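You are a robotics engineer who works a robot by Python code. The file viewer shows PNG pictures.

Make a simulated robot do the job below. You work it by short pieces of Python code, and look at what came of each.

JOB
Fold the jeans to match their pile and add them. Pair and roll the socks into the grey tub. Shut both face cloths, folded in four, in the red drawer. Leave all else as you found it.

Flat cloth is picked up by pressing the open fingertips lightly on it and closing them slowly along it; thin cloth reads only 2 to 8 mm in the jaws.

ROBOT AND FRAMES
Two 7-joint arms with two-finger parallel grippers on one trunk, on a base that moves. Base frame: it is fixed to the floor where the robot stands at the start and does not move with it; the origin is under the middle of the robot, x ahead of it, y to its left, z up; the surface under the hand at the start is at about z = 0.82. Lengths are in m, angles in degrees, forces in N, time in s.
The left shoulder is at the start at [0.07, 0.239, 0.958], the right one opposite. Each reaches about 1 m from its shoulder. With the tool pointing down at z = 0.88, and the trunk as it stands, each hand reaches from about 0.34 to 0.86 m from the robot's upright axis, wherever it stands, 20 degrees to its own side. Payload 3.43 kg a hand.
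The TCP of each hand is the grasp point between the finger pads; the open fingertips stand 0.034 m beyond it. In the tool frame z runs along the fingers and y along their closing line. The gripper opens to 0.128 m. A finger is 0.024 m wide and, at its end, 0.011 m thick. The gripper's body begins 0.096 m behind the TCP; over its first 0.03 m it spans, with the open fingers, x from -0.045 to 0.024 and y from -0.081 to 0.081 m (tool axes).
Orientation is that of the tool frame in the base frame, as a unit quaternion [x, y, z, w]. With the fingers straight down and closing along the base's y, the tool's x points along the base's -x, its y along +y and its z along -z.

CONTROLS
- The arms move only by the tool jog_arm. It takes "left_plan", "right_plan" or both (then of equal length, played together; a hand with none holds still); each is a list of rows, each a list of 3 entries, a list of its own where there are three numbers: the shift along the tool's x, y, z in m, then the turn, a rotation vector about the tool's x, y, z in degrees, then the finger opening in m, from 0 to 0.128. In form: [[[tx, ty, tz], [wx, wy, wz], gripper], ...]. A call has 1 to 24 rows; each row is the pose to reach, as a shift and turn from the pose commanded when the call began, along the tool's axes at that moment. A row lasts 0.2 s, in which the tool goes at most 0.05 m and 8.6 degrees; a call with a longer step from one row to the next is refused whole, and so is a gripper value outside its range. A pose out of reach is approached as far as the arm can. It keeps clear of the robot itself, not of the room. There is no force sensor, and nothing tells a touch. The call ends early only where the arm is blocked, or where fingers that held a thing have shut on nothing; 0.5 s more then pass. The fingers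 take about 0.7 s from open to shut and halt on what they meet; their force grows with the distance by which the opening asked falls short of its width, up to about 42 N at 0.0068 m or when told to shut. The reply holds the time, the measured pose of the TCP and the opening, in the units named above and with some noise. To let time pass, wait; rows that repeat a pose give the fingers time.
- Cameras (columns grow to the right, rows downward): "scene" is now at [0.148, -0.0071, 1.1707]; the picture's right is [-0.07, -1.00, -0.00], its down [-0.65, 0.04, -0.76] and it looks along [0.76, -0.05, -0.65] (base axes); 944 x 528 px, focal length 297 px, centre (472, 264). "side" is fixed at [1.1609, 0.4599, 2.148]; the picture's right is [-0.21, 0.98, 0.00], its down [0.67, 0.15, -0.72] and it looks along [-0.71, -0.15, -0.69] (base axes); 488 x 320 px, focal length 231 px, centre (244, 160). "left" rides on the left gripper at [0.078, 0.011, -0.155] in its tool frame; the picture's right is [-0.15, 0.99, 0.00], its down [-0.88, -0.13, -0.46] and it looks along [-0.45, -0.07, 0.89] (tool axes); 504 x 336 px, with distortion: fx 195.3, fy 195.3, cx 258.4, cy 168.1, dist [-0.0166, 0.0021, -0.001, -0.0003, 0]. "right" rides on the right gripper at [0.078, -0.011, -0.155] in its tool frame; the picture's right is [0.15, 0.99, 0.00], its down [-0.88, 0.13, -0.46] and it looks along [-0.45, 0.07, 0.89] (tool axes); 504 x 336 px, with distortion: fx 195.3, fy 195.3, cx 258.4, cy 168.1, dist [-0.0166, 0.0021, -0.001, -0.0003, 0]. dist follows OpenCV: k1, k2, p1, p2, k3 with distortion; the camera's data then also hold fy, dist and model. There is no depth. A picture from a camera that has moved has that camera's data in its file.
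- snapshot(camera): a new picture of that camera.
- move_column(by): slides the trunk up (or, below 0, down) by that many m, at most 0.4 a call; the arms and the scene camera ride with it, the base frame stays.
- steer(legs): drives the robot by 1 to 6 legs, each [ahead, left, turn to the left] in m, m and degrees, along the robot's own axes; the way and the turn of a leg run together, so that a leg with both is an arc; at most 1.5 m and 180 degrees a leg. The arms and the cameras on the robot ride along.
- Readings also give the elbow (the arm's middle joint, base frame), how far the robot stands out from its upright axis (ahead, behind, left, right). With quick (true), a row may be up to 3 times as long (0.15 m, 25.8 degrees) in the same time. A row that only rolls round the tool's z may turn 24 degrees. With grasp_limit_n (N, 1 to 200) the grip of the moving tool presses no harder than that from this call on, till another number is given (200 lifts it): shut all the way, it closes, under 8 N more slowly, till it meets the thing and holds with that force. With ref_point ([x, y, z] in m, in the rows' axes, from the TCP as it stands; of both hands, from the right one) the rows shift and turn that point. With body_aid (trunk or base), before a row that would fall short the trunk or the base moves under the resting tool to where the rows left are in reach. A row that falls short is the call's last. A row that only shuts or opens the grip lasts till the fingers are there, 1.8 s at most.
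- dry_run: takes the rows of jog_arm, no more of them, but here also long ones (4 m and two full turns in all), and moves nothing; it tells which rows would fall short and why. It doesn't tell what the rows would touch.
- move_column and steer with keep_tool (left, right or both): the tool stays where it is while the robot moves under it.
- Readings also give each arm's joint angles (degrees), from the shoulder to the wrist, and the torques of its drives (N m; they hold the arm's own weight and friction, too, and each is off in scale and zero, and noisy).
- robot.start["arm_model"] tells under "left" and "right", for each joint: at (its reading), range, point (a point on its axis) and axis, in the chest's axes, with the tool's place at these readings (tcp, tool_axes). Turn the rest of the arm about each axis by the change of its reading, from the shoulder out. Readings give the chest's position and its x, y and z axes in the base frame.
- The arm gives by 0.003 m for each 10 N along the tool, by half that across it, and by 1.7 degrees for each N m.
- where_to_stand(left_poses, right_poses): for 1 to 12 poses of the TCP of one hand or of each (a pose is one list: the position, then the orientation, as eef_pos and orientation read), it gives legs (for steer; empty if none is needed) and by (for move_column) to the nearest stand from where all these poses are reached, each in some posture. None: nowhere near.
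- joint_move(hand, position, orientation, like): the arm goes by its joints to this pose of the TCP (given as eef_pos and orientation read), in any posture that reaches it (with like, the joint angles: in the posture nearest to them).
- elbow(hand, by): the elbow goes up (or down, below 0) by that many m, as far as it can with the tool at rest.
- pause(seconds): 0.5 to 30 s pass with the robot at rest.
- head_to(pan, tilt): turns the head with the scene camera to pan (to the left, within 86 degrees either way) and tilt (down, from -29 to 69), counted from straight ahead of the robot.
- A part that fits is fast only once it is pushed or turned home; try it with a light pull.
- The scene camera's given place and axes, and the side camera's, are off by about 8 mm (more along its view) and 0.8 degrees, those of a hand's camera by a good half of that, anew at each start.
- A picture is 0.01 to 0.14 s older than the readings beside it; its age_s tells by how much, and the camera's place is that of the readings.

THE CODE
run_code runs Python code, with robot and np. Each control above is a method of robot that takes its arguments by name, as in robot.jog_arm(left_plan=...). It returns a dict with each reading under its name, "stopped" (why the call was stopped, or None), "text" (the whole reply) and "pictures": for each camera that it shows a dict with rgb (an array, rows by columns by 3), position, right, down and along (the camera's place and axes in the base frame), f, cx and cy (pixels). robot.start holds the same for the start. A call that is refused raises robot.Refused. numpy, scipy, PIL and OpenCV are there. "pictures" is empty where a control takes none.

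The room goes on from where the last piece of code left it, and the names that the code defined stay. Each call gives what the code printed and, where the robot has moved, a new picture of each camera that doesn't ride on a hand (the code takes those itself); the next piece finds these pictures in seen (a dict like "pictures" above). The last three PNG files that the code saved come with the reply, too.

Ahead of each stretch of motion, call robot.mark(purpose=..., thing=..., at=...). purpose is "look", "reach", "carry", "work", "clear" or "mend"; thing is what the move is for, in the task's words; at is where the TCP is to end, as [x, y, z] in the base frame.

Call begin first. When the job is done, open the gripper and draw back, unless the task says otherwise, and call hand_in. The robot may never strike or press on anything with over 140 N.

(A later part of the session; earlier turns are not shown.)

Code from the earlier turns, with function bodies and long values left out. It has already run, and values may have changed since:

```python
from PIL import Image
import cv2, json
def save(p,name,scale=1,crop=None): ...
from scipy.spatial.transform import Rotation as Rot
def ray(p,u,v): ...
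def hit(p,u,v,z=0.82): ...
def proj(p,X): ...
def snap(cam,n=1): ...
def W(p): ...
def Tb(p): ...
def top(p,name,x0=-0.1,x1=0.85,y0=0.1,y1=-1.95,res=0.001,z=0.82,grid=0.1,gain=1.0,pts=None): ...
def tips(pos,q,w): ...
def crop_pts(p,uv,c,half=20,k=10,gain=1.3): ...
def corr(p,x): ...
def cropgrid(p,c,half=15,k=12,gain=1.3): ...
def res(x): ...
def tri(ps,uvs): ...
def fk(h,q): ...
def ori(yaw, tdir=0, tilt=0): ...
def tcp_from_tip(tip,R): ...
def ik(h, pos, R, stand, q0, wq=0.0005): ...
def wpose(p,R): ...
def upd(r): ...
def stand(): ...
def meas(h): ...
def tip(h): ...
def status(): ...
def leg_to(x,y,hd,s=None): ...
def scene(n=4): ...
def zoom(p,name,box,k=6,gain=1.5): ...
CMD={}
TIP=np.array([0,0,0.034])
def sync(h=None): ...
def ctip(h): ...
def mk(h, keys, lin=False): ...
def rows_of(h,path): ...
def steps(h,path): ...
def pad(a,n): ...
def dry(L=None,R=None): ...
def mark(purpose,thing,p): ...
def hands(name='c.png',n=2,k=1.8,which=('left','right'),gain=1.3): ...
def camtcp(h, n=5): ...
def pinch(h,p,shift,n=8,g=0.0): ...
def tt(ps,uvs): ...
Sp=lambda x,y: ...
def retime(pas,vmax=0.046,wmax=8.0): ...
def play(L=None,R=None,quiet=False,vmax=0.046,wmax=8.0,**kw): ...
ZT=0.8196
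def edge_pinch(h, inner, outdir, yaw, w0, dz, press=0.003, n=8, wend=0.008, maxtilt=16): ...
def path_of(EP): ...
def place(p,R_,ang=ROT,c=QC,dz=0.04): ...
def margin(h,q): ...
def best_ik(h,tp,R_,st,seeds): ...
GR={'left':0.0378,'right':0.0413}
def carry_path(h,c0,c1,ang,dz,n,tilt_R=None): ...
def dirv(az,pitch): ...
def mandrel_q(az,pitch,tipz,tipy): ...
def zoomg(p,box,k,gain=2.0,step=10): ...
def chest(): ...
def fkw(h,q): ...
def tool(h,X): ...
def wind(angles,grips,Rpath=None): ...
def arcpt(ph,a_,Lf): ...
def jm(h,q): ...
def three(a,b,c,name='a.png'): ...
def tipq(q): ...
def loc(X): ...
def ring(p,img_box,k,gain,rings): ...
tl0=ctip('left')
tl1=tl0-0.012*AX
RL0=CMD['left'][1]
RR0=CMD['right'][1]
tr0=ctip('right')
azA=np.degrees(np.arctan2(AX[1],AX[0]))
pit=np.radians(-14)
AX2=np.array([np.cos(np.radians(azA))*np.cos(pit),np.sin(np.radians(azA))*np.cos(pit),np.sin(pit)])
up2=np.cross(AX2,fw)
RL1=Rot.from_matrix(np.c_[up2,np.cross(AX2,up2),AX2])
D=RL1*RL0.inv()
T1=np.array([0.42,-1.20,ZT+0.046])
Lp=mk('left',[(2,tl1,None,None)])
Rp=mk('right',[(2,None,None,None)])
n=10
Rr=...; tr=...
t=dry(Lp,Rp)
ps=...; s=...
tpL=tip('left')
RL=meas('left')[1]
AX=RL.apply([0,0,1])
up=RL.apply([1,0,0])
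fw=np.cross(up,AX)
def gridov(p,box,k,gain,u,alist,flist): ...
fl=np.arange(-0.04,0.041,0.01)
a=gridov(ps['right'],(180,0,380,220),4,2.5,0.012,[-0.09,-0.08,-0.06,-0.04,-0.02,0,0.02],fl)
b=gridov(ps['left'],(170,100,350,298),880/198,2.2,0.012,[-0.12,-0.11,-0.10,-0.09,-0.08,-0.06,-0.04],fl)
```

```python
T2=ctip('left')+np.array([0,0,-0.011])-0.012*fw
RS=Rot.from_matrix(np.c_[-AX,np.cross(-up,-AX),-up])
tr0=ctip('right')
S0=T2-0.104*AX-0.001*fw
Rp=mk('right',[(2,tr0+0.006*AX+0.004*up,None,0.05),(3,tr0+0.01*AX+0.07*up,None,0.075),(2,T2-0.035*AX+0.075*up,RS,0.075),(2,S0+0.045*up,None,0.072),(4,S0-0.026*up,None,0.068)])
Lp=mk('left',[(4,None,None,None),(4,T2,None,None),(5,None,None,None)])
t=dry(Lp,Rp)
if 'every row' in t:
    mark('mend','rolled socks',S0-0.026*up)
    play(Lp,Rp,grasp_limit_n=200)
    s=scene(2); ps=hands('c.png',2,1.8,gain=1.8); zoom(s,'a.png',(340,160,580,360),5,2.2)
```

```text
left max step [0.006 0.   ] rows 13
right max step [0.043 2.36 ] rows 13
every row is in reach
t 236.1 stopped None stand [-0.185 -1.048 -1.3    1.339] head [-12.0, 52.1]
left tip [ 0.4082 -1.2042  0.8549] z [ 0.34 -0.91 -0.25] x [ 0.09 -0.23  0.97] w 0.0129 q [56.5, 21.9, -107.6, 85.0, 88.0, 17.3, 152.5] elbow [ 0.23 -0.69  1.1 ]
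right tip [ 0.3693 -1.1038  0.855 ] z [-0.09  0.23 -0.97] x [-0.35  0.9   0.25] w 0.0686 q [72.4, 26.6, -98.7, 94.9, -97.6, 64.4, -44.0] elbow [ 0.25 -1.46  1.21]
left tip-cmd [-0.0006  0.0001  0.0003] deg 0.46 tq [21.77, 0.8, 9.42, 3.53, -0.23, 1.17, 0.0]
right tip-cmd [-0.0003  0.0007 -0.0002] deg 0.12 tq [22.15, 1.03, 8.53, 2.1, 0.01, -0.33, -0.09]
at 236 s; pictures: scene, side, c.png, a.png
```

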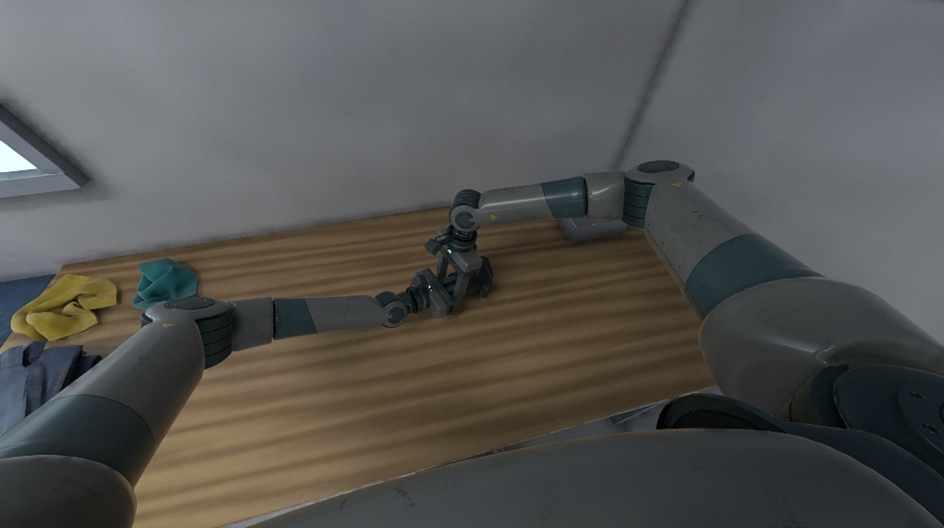

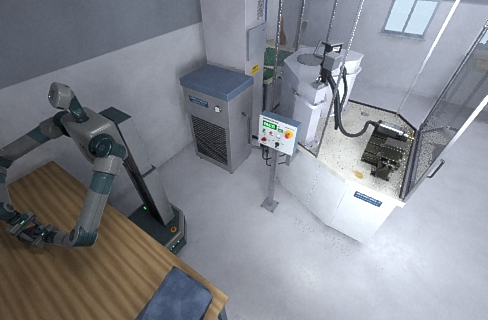

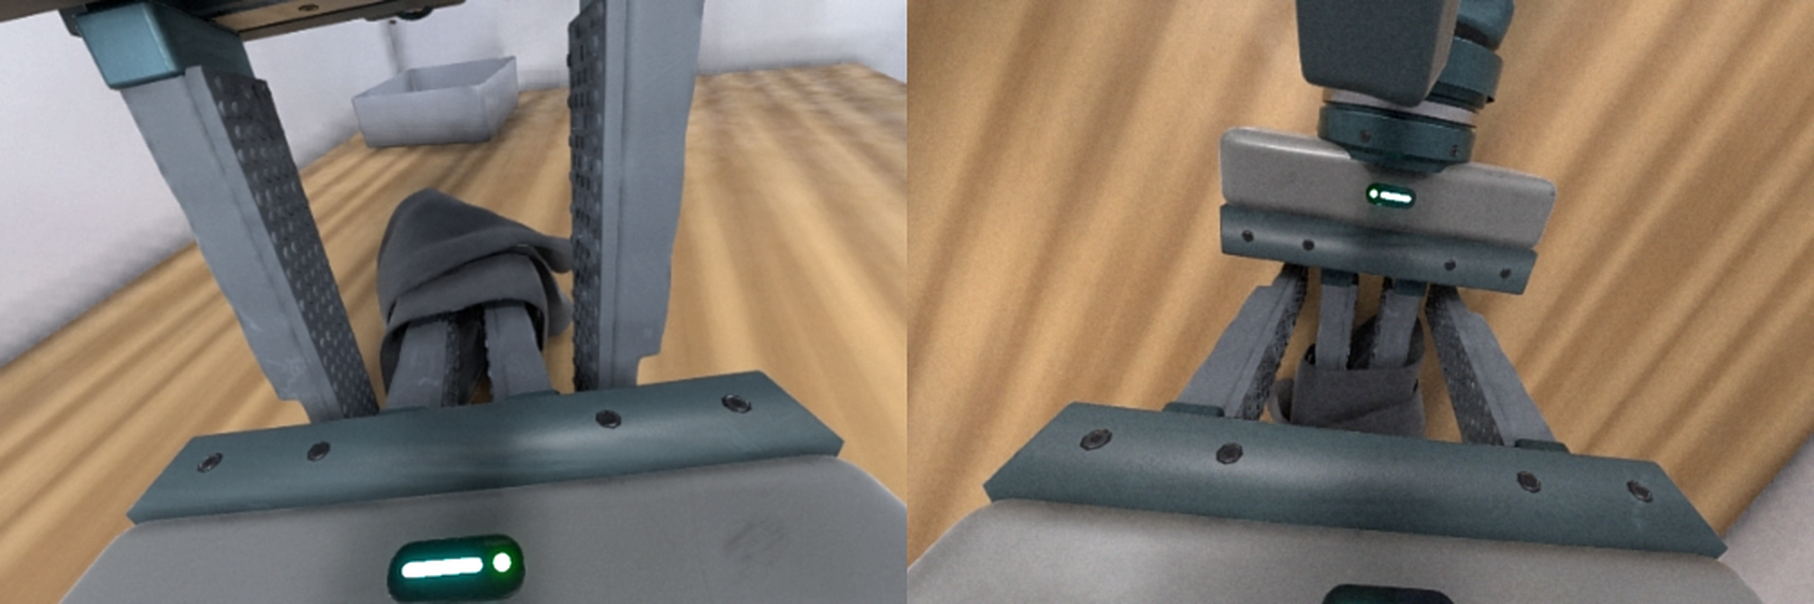

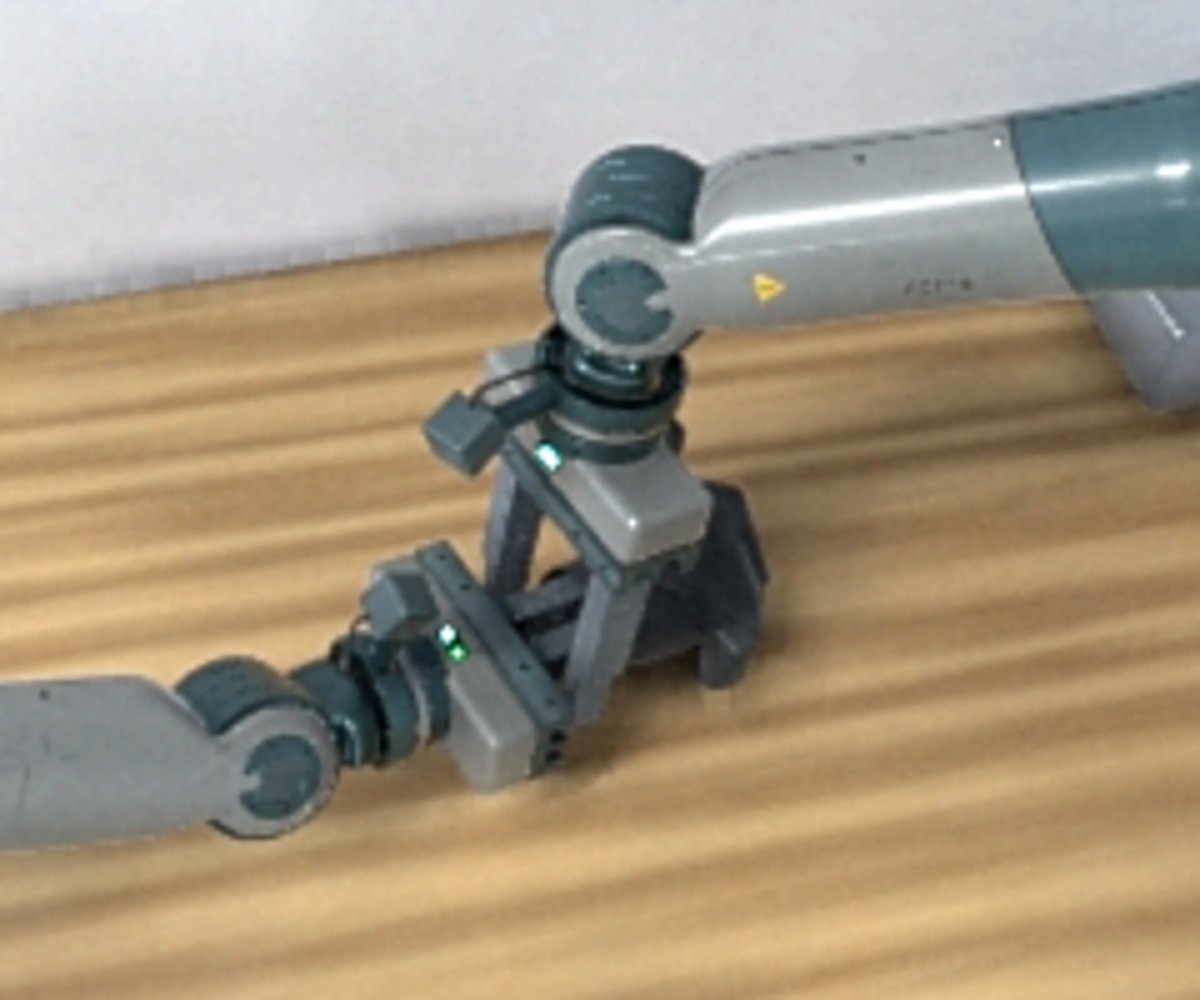

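```python
tr1=ctip('right'); tl2=ctip('left'); dn=np.array([0,0,-1.0])
Rp=mk('right',[(3,None,None,0.050),(6,tr1+0.009*dn+0.004*AX,None,0.050)],lin=True)
Lp=mk('left',[(3,None,None,None),(6,tl2-0.040*AX+0.009*dn,None,None)],lin=True)
t=dry(Lp,Rp)
if 'every row' in t:
    mark('clear','rolled socks',tl2-0.12*AX)
    play(Lp,Rp)
    s=scene(2); ps=hands('c.png',2,1.8,gain=1.8); zoom(s,'a.png',(340,160,580,360),5,2.2)
```

```text
left max step [0.006 0.   ] rows 9
right max step [0.002 0.   ] rows 9
every row is in reach
t 238.6 stopped None stand [-0.185 -1.048 -1.3    1.339] head [-12.0, 52.1]
left tip [ 0.3939 -1.1681  0.8557] z [ 0.34 -0.91 -0.25] x [ 0.09 -0.23  0.97] w 0.0129 q [56.1, 26.7, -108.0, 89.4, 86.1, 18.0, 152.6] elbow [ 0.22 -0.65  1.11]
right tip [ 0.3706 -1.1072  0.8452] z [-0.09  0.23 -0.97] x [-0.34  0.9   0.25] w 0.0495 q [71.6, 26.7, -98.8, 93.7, -97.7, 63.8, -45.2] elbow [ 0.25 -1.46  1.21]
left tip-cmd [-0.0011  0.      0.0001] deg 0.46 tq [21.61, 2.49, 9.39, 3.11, -0.26, 1.44, 0.1]
right tip-cmd [-0.0004  0.0009 -0.    ] deg 0.19 tq [21.84, 1.39, 7.61, 1.33, -0.17, 0.08, 0.03]
at 239 s; pictures: scene, side, c.png, a.png
```

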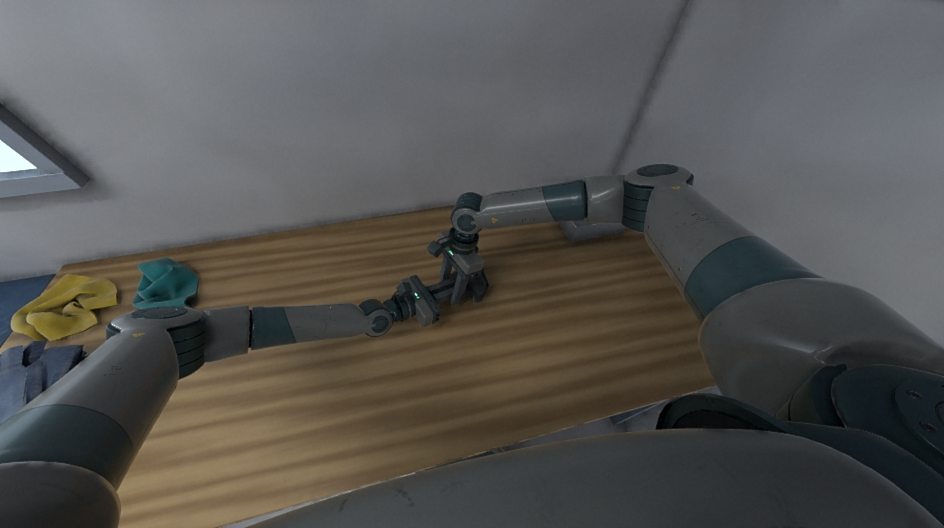

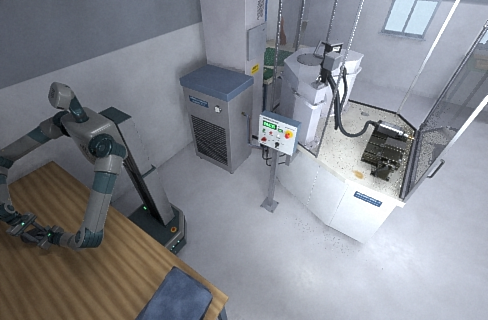

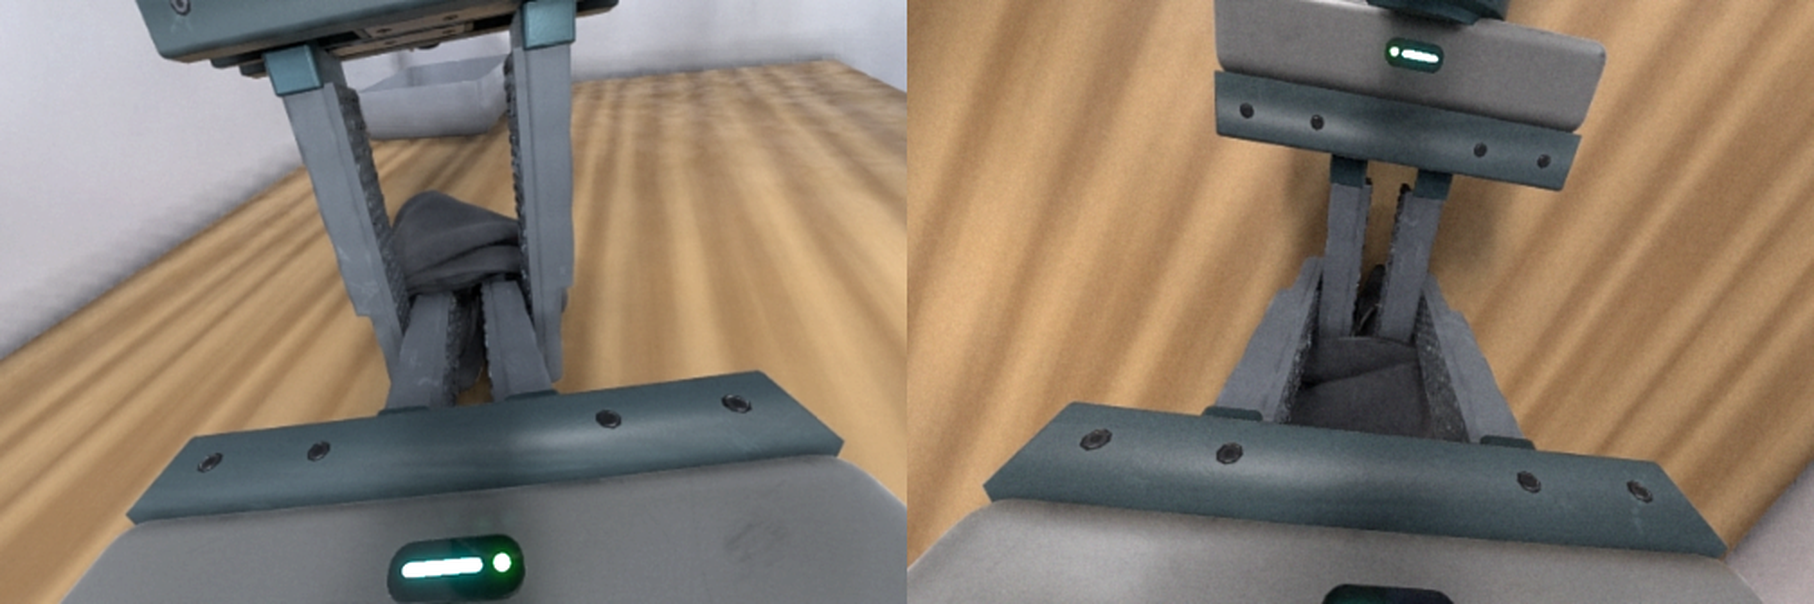

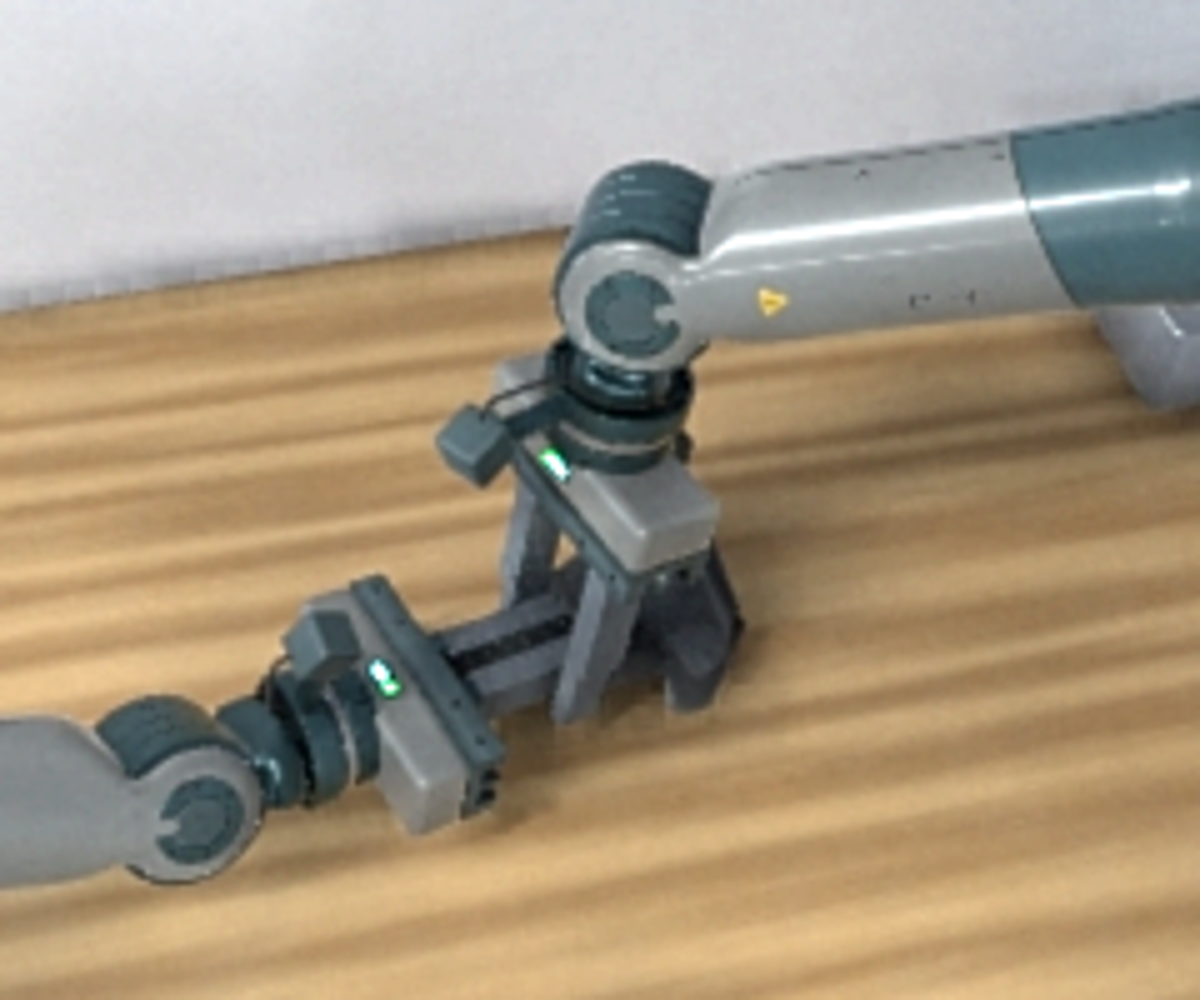

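```python
tr2=ctip('right'); tl3=ctip('left')
Rp=mk('right',[(5,tr2+0.008*dn,None,0.053)],lin=True)
Lp=mk('left',[(5,tl3-0.032*AX+0.008*dn,None,0.0165)],lin=True)
play(Lp,Rp)
s=scene(2); ps=hands('c.png',2,1.8,gain=1.8); zoom(s,'a.png',(340,160,580,360),5,2.2)
```

```text
t 240.2 stopped None stand [-0.185 -1.048 -1.3    1.339] head [-12.0, 52.1]
left tip [ 0.3825 -1.1387  0.8561] z [ 0.34 -0.91 -0.25] x [ 0.09 -0.23  0.97] w 0.016 q [56.0, 30.5, -108.9, 92.5, 83.8, 18.8, 153.7] elbow [ 0.21 -0.63  1.12]
right tip [ 0.371  -1.1073  0.8373] z [-0.09  0.23 -0.97] x [-0.35  0.9   0.25] w 0.053 q [71.0, 26.4, -99.0, 92.9, -98.0, 63.4, -45.7] elbow [ 0.25 -1.46  1.2 ]
left tip-cmd [-0.0014  0.0004  0.0006] deg 0.46 tq [20.82, 2.26, 9.08, 3.29, -0.31, 1.14, 0.06]
right tip-cmd [0.     0.0008 0.0001] deg 0.19 tq [22.25, 0.49, 8.44, 2.07, -0.03, -0.13, 0.02]
at 240 s; pictures: scene, side, c.png, a.png
```

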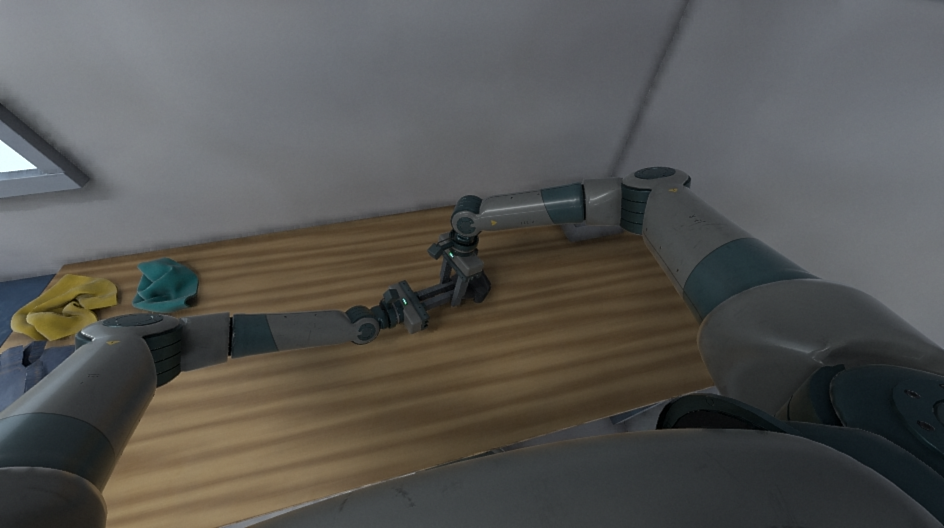

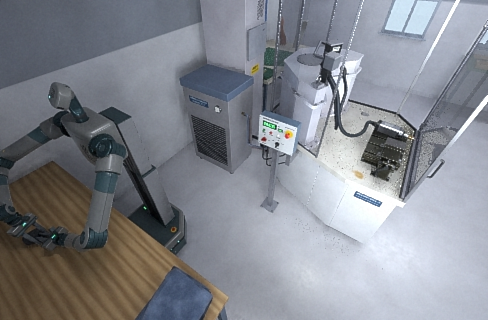

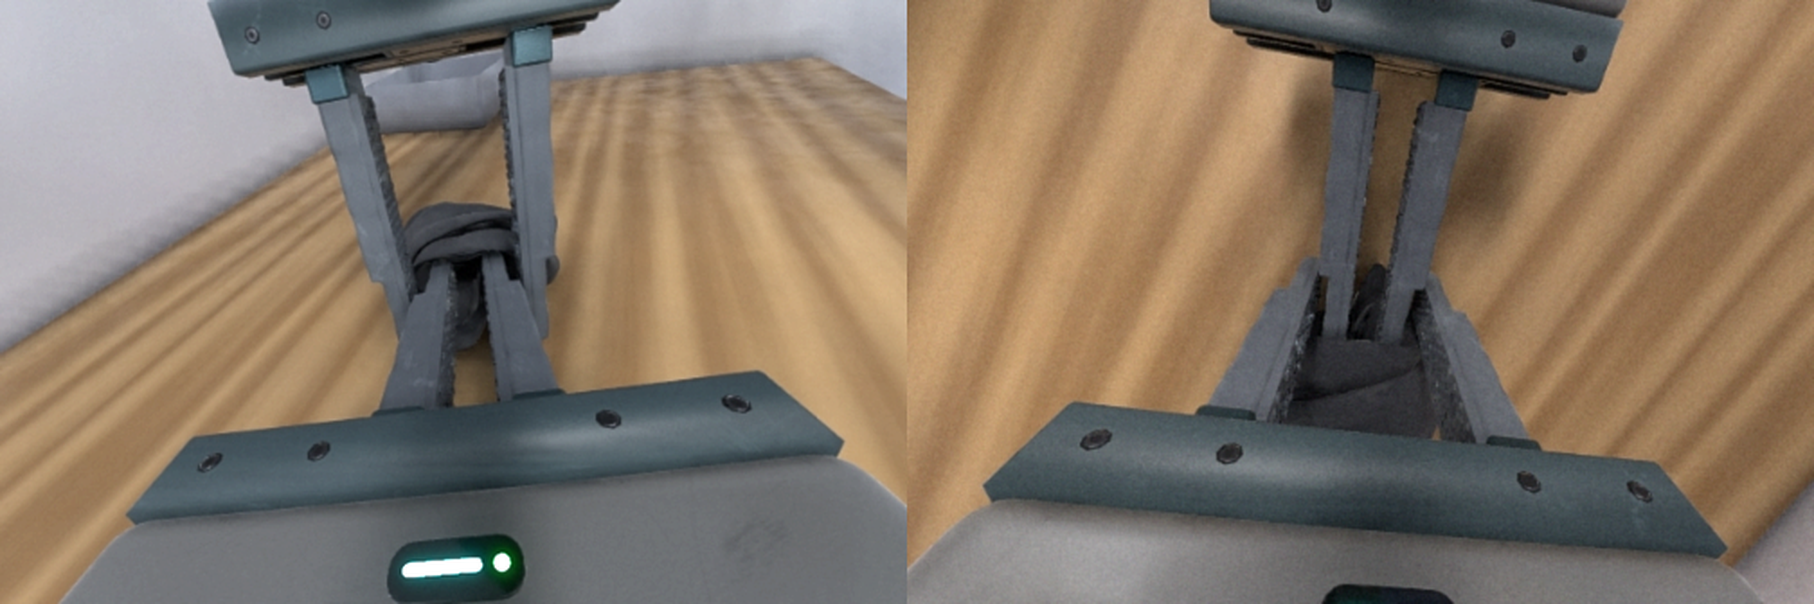

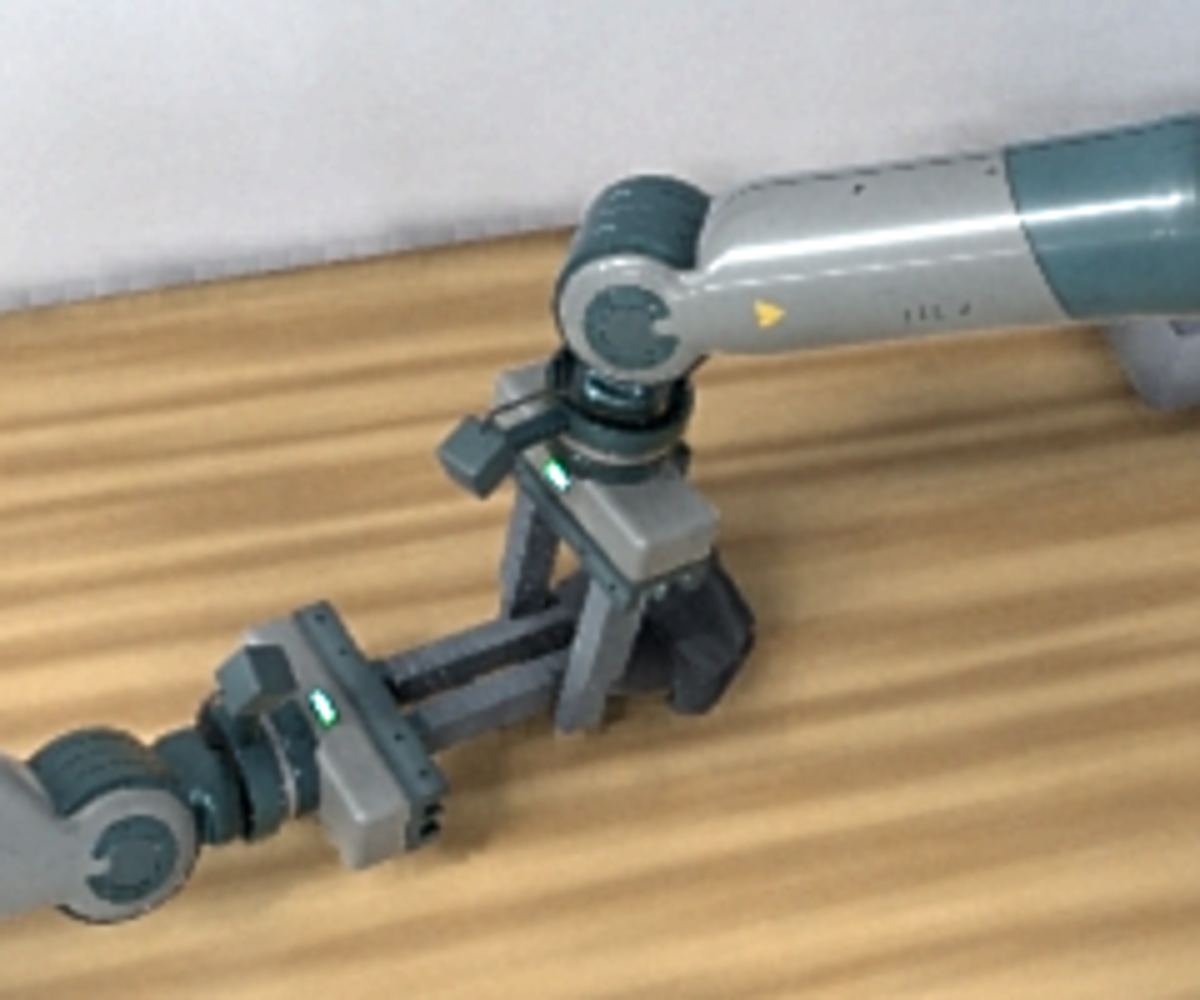

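```python
tr3=ctip('right'); tl4=ctip('left'); AH=np.array([AX[0],AX[1],0]); AH/=np.linalg.norm(AH)
Lp=mk('left',[(4,tl4-0.045*AX+0.010*dn,None,None),(3,tl4-0.12*AX,None,None),(8,[0.33,-0.92,1.02],ori(-80,-70,25),0.04)])
Rp=mk('right',[(4,tr3+0.005*dn,None,None),(3,tr3+0.005*dn,None,None),(2,tr3-0.012*AH+[0,0,0.01],None,0.07),(3,tr3-0.005*AH+[0,0,0.09],None,0.10),(3,tr3+0.04*AH+[0,0,0.115],ori(110.5),0.12)])
t=dry(Lp,Rp)
if 'every row' in t:
    mark('clear','rolled socks',[0.33,-0.92,1.02])
    play(Lp,Rp)
    s=scene(2); ps=hands('c.png',2,1.8,gain=1.8); zoom(s,'a.png',(400,220,540,340),8,2.2)
```

```text
left max step [0.03  6.497] rows 15
right max step [0.033 4.79 ] rows 15
left hand would fall short: row 12, 13, 14, 15 (row 12: joint 3, 5 at its end (1 is at the shoulder); short by 0.005 m and 2.0 degrees; another posture of the arm reaches the last pose; with body_aid the robot looks for a place from which the rows are in reach)
at 240 s; pictures: scene, side
```

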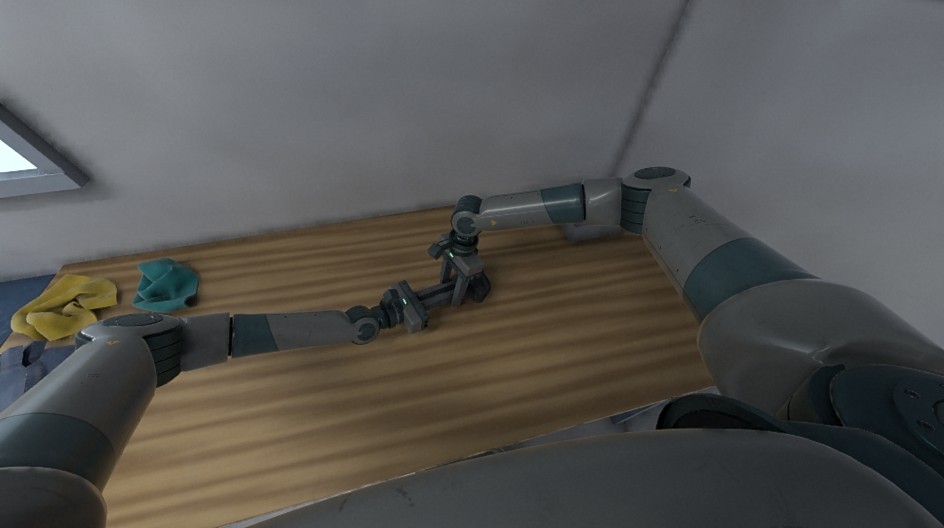

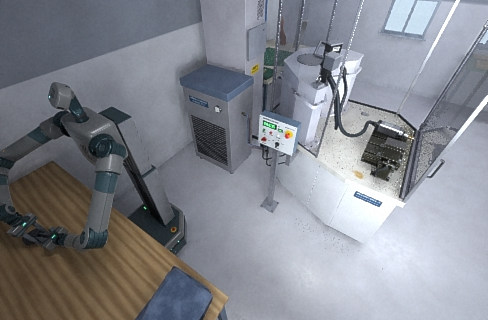

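```python
Lp=mk('left',[(4,tl4-0.045*AX+0.010*dn,None,None),(3,tl4-0.11*AX,None,None),(4,tl4-0.15*AX+[0.02,0,0.03],None,None),(4,None,None,None)])
t=dry(Lp,Rp)
if 'every row' in t:
    mark('clear','rolled socks',tl4-0.15*AX+[0.02,0,0.03])
    play(Lp,Rp)
    s=scene(2); ps=hands('c.png',2,1.8,gain=1.8); zoom(s,'a.png',(400,220,540,340),8,2.2)
```

```text
left max step [0.027 0.   ] rows 15
right max step [0.033 4.79 ] rows 15
every row is in reach
t 244.6 stopped None stand [-0.185 -1.048 -1.3    1.338] head [-12.0, 52.1]
left tip [ 0.3503 -1.0031  0.9235] z [ 0.34 -0.91 -0.25] x [ 0.09 -0.23  0.97] w 0.016 q [66.1, 49.4, -117.7, 108.5, 72.7, 21.9, 164.8] elbow [ 0.16 -0.51  1.2 ]
right tip [ 0.3845 -1.1454  0.9526] z [-0. -0. -1.] x [-0.35  0.94 -0.  ] w 0.1205 q [84.8, 26.2, -100.5, 102.4, -97.6, 78.5, -34.2] elbow [ 0.27 -1.46  1.3 ]
left tip-cmd [-0.0017  0.0003  0.0008] deg 0.46 tq [17.75, 4.79, 8.61, 3.31, -0.18, 1.14, 0.05]
right tip-cmd [-0.0007  0.0001  0.0004] deg 0.17 tq [22.74, -0.2, 8.21, 0.54, -0.16, -0.04, -0.11]
at 245 s; pictures: scene, side, c.png, a.png
```

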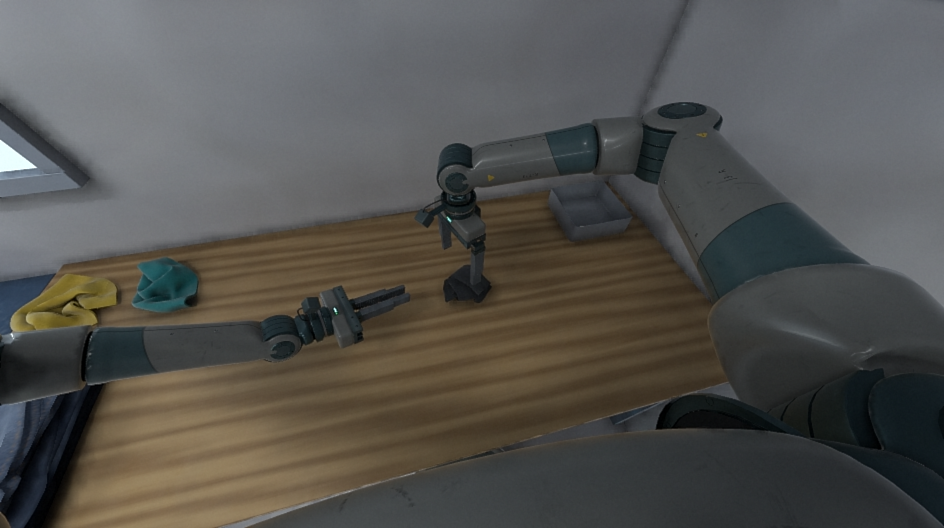

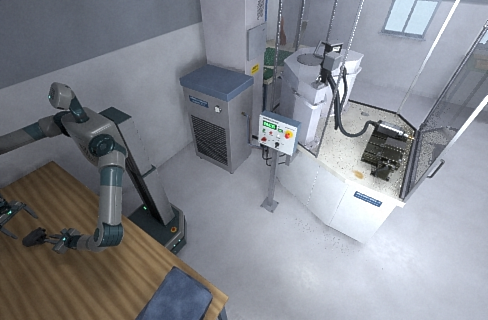

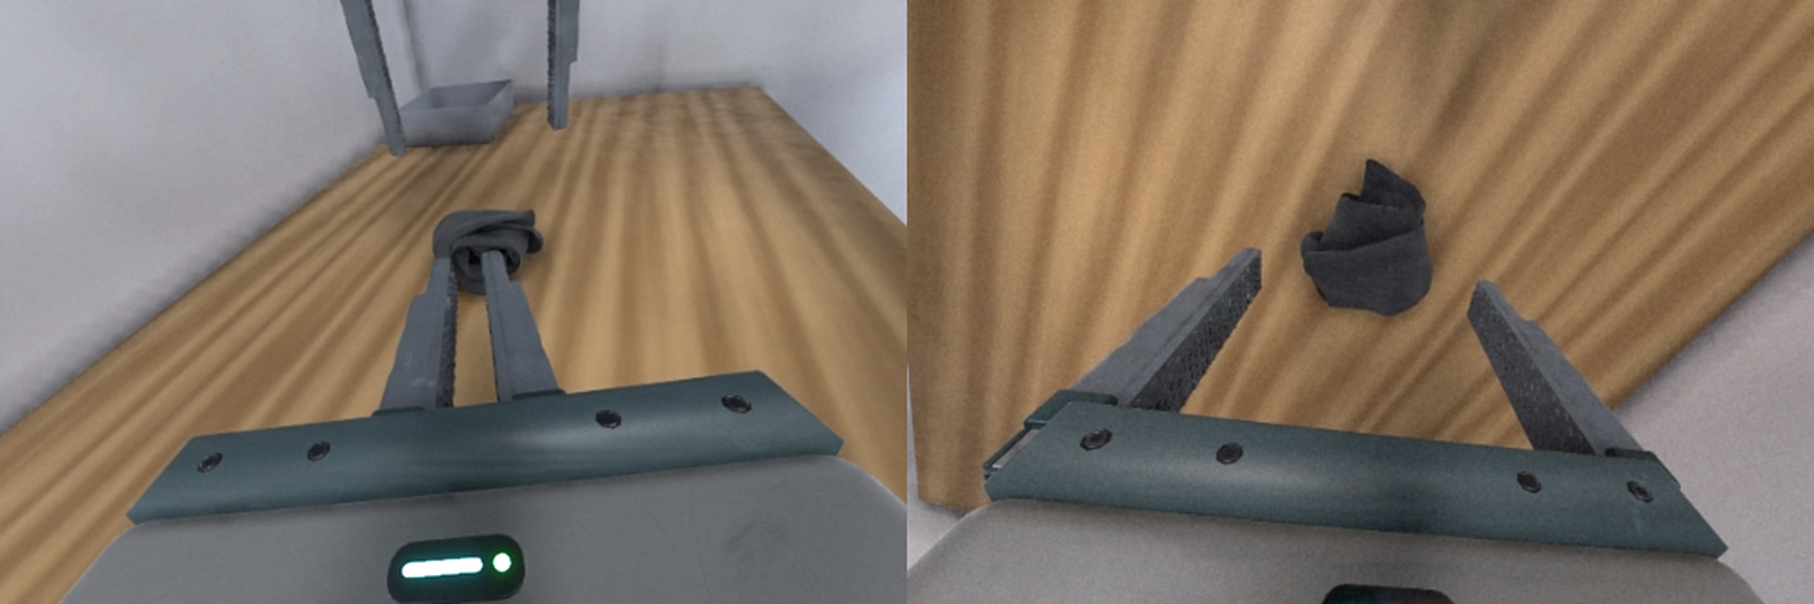

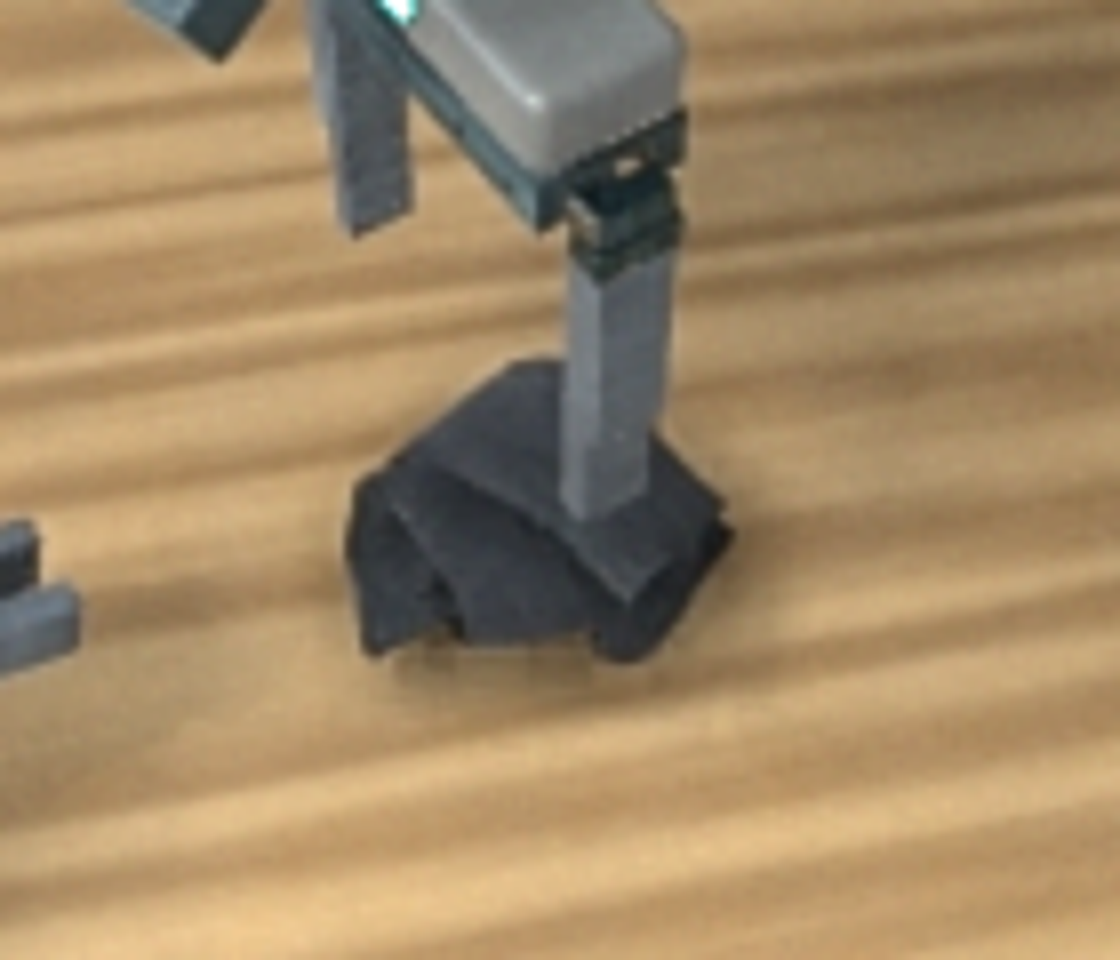

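```python
pr=snap('right',4); pl=snap('left',4); s=scene(4)
a=top(pr,None,0.31,0.51,-1.07,-1.29,0.0003,ZT+0.03,0.02,2.4); b=top(s,None,0.31,0.51,-1.07,-1.29,0.0003,ZT+0.03,0.02,2.4)
Image.fromarray(np.hstack([a,b])).save('a.png')
a=zoom(pl,None,(220,100,320,180),8,2.6); b=zoom(pr,None,(205,80,305,180),6.4,3.2)
Image.fromarray(np.hstack([a,b])).save('b.png')
```

```text
at 245 s; pictures: a.png, b.png
```

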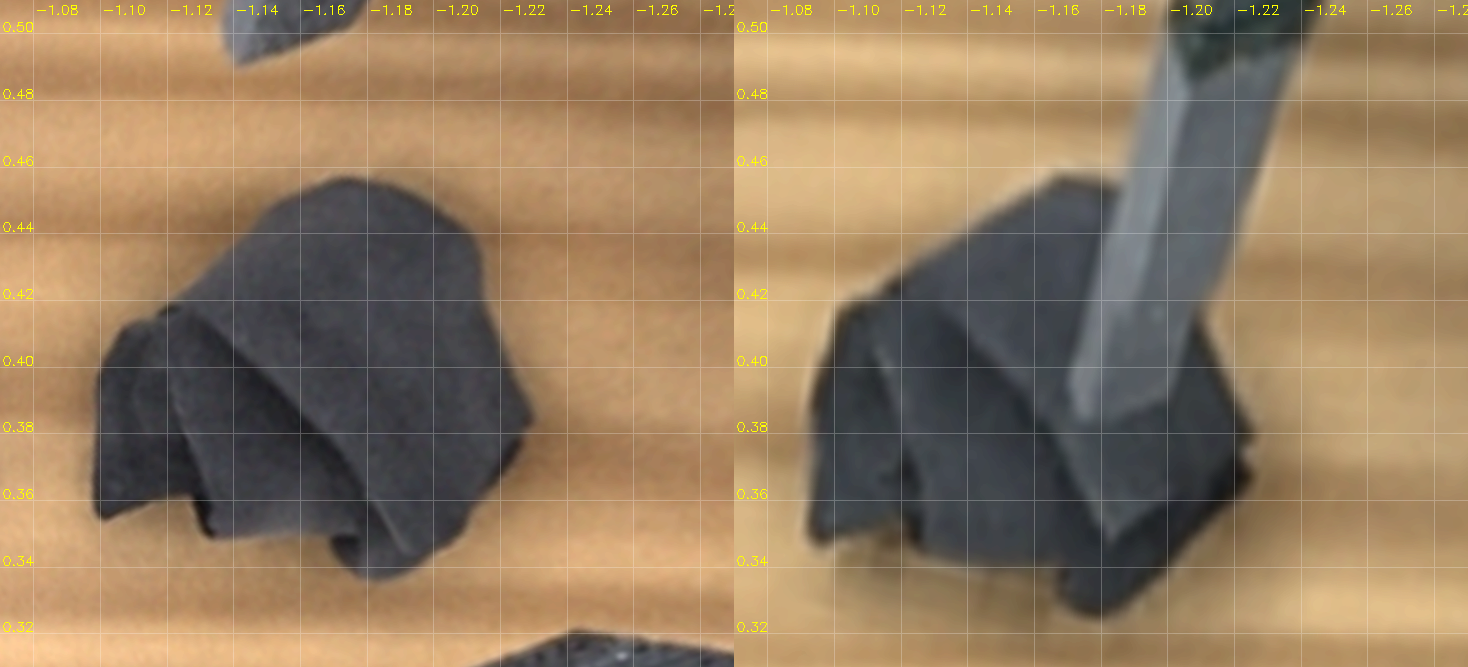

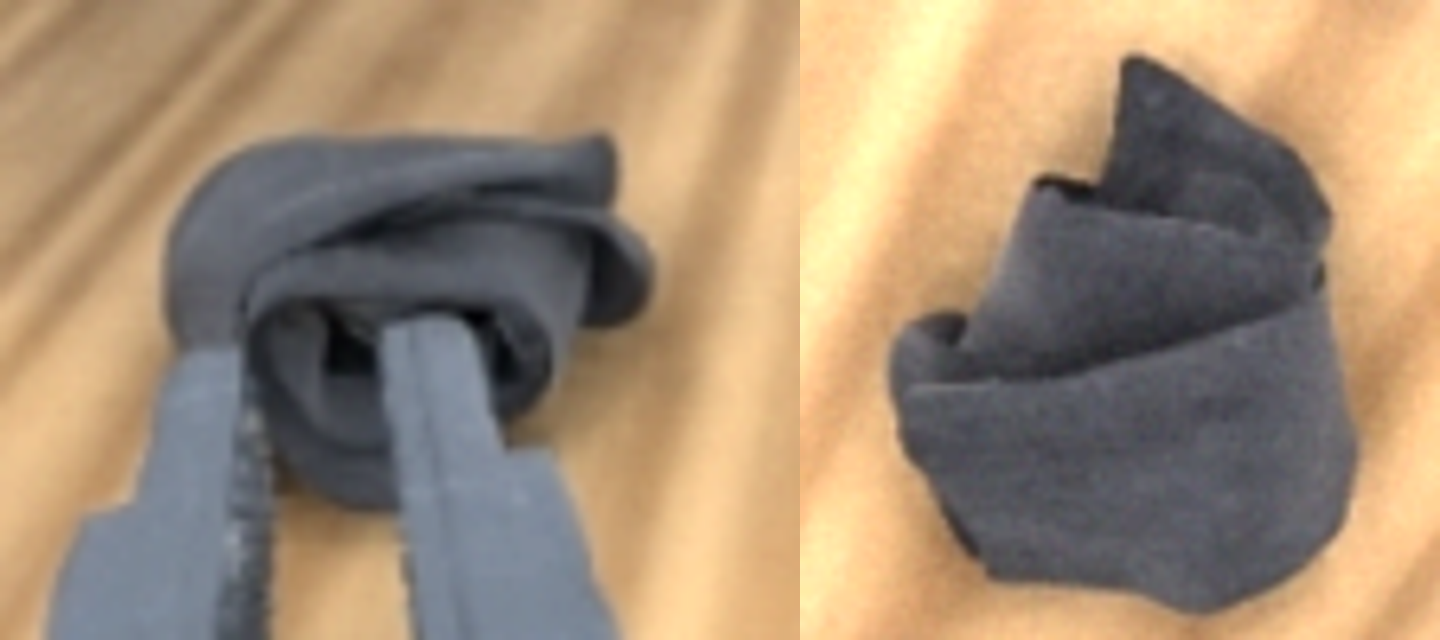

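```python
Q0=np.array([0.412,-1.158,ZT+0.062])
Rp=mk('right',[(10,Q0,ori(190),0.128)])
t=dry(R=Rp)
if 'every row' in t:
    mark('work','roll the socks',Q0-[0,0,0.058])
    play(R=Rp)
    pr=snap('right',3)
    def fing(h,z,w=None):
        tp=ctip(h); R_=CMD[h][1]; w=GR[h] if w is None else w
        return [tp+R_.apply([sx*0.012,sy*(w/2+d),0]) for sy in(1,-1) for d in(0,0.011) for sx in(1,-1)]
    a=top(pr,None,0.31,0.51,-1.06,-1.28,0.0003,ZT+0.01,0.02,2.4,pts=fing('right',0)); b=top(pr,None,0.31,0.51,-1.06,-1.28,0.0003,ZT+0.04,0.02,2.4,pts=fing('right',0))
    Image.fromarray(np.hstack([a,b])).save('a.png'); zoom(pr,'b.png',(100,60,400,260),3,2.4)
```

```text
right max step [0.008 7.95 ] rows 10
every row is in reach
t 247.2 stopped None stand [-0.185 -1.048 -1.3    1.339] head [-12.0, 52.1]
left tip [ 0.3503 -1.0031  0.9234] z [ 0.34 -0.91 -0.25] x [ 0.09 -0.23  0.97] w 0.016 q [66.0, 49.3, -117.8, 108.3, 72.6, 22.0, 164.9] elbow [ 0.16 -0.51  1.2 ]
right tip [ 0.4111 -1.1576  0.8813] z [-0.01 -0.   -1.  ] x [-0.98 -0.18  0.01] w 0.1264 q [81.6, 24.1, -106.7, 93.1, -99.2, 70.7, -119.7] elbow [ 0.27 -1.44  1.27]
right tip-cmd [-0.0009  0.0004 -0.0003] deg 0.49 tq [23.24, 0.11, 8.03, 0.57, -0.21, -0.09, -0.03]
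at 247 s; pictures: scene, side, a.png, b.png
```

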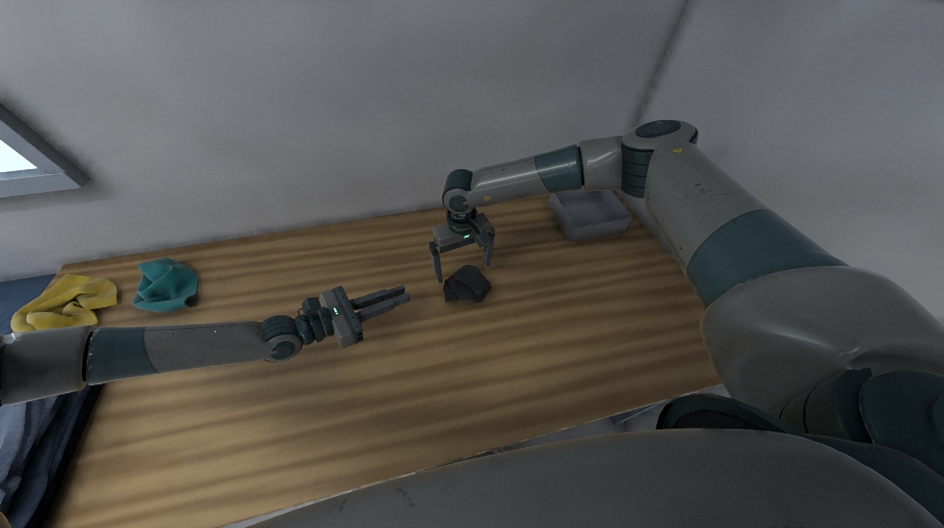

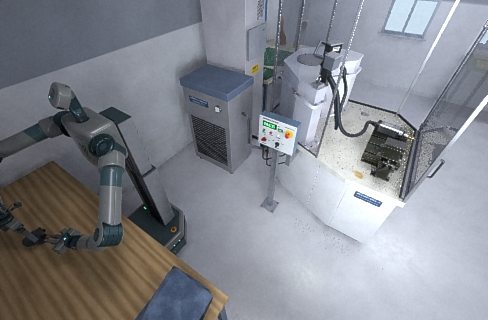

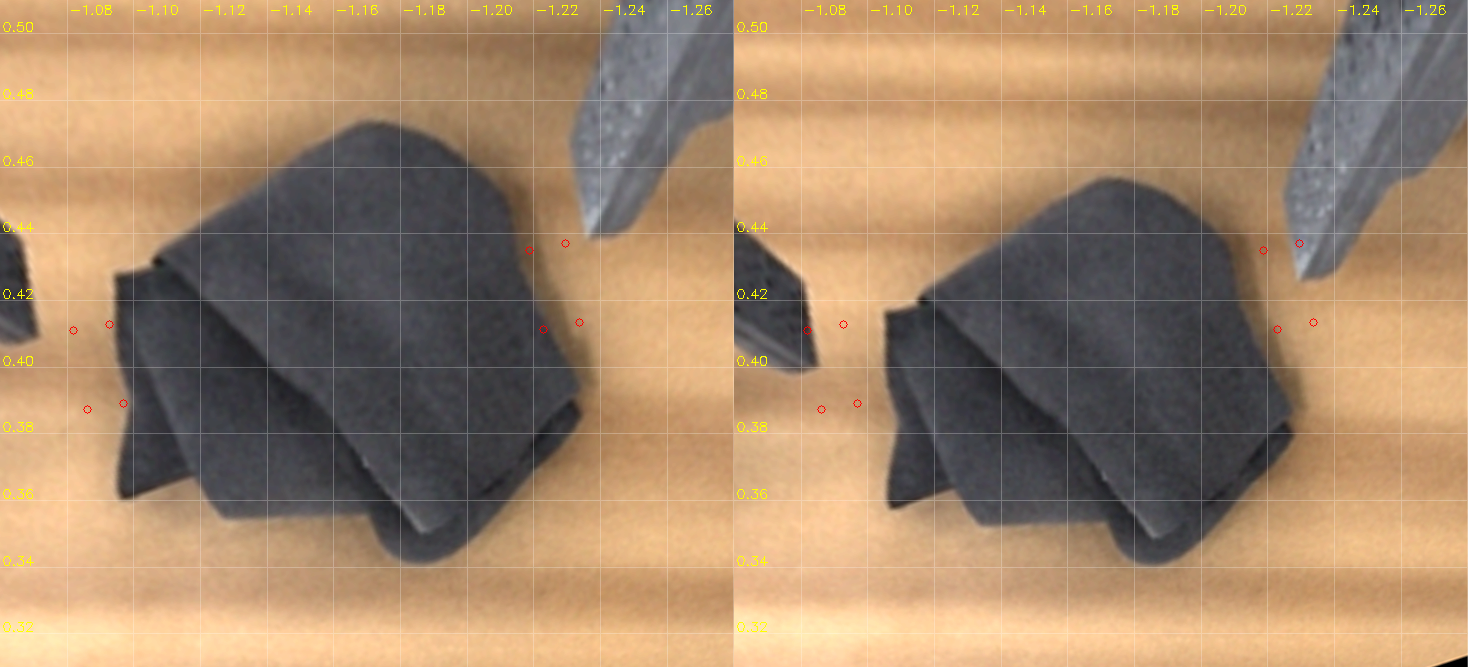

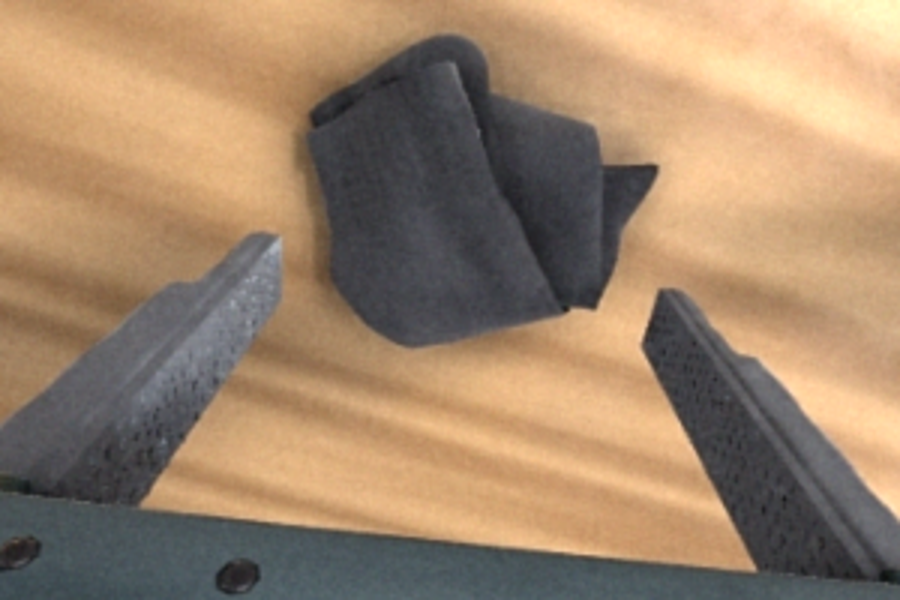

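```python
Q1=np.array([0.411,-1.156,ZT+0.003])
Rp=mk('right',[(4,Q1,None,0.128),(5,Q1+[0,-0.004,0],None,0.084),(1,None,None,0.084)],lin=True)
play(R=Rp)
pr=snap('right',3); s=scene(3)
a=top(pr,None,0.31,0.51,-1.06,-1.28,0.0003,ZT+0.03,0.02,2.4); b=top(s,None,0.31,0.51,-1.06,-1.28,0.0003,ZT+0.03,0.02,2.4)
Image.fromarray(np.hstack([a,b])).save('a.png'); pl=snap('left',3); zoom(pl,'b.png',(220,100,320,180),8,2.6)
```

```text
t 255.3 stopped None stand [-0.185 -1.048 -1.3    1.339] head [-12.0, 52.1]
left tip [ 0.3503 -1.0031  0.9235] z [ 0.34 -0.91 -0.25] x [ 0.09 -0.23  0.97] w 0.016 q [66.0, 49.3, -117.8, 108.3, 72.6, 22.0, 164.9] elbow [ 0.16 -0.51  1.2 ]
right tip [ 0.4106 -1.1592  0.8225] z [-0.01 -0.   -1.  ] x [-0.98 -0.17  0.01] w 0.0827 q [76.6, 22.6, -108.2, 88.3, -102.7, 66.8, -121.0] elbow [ 0.27 -1.43  1.24]
right tip-cmd [-0.0004  0.0008 -0.0001] deg 0.34 tq [23.98, -0.3, 7.94, 1.14, -0.1, 0.01, 0.0]
at 255 s; pictures: scene, side, a.png, b.png
```

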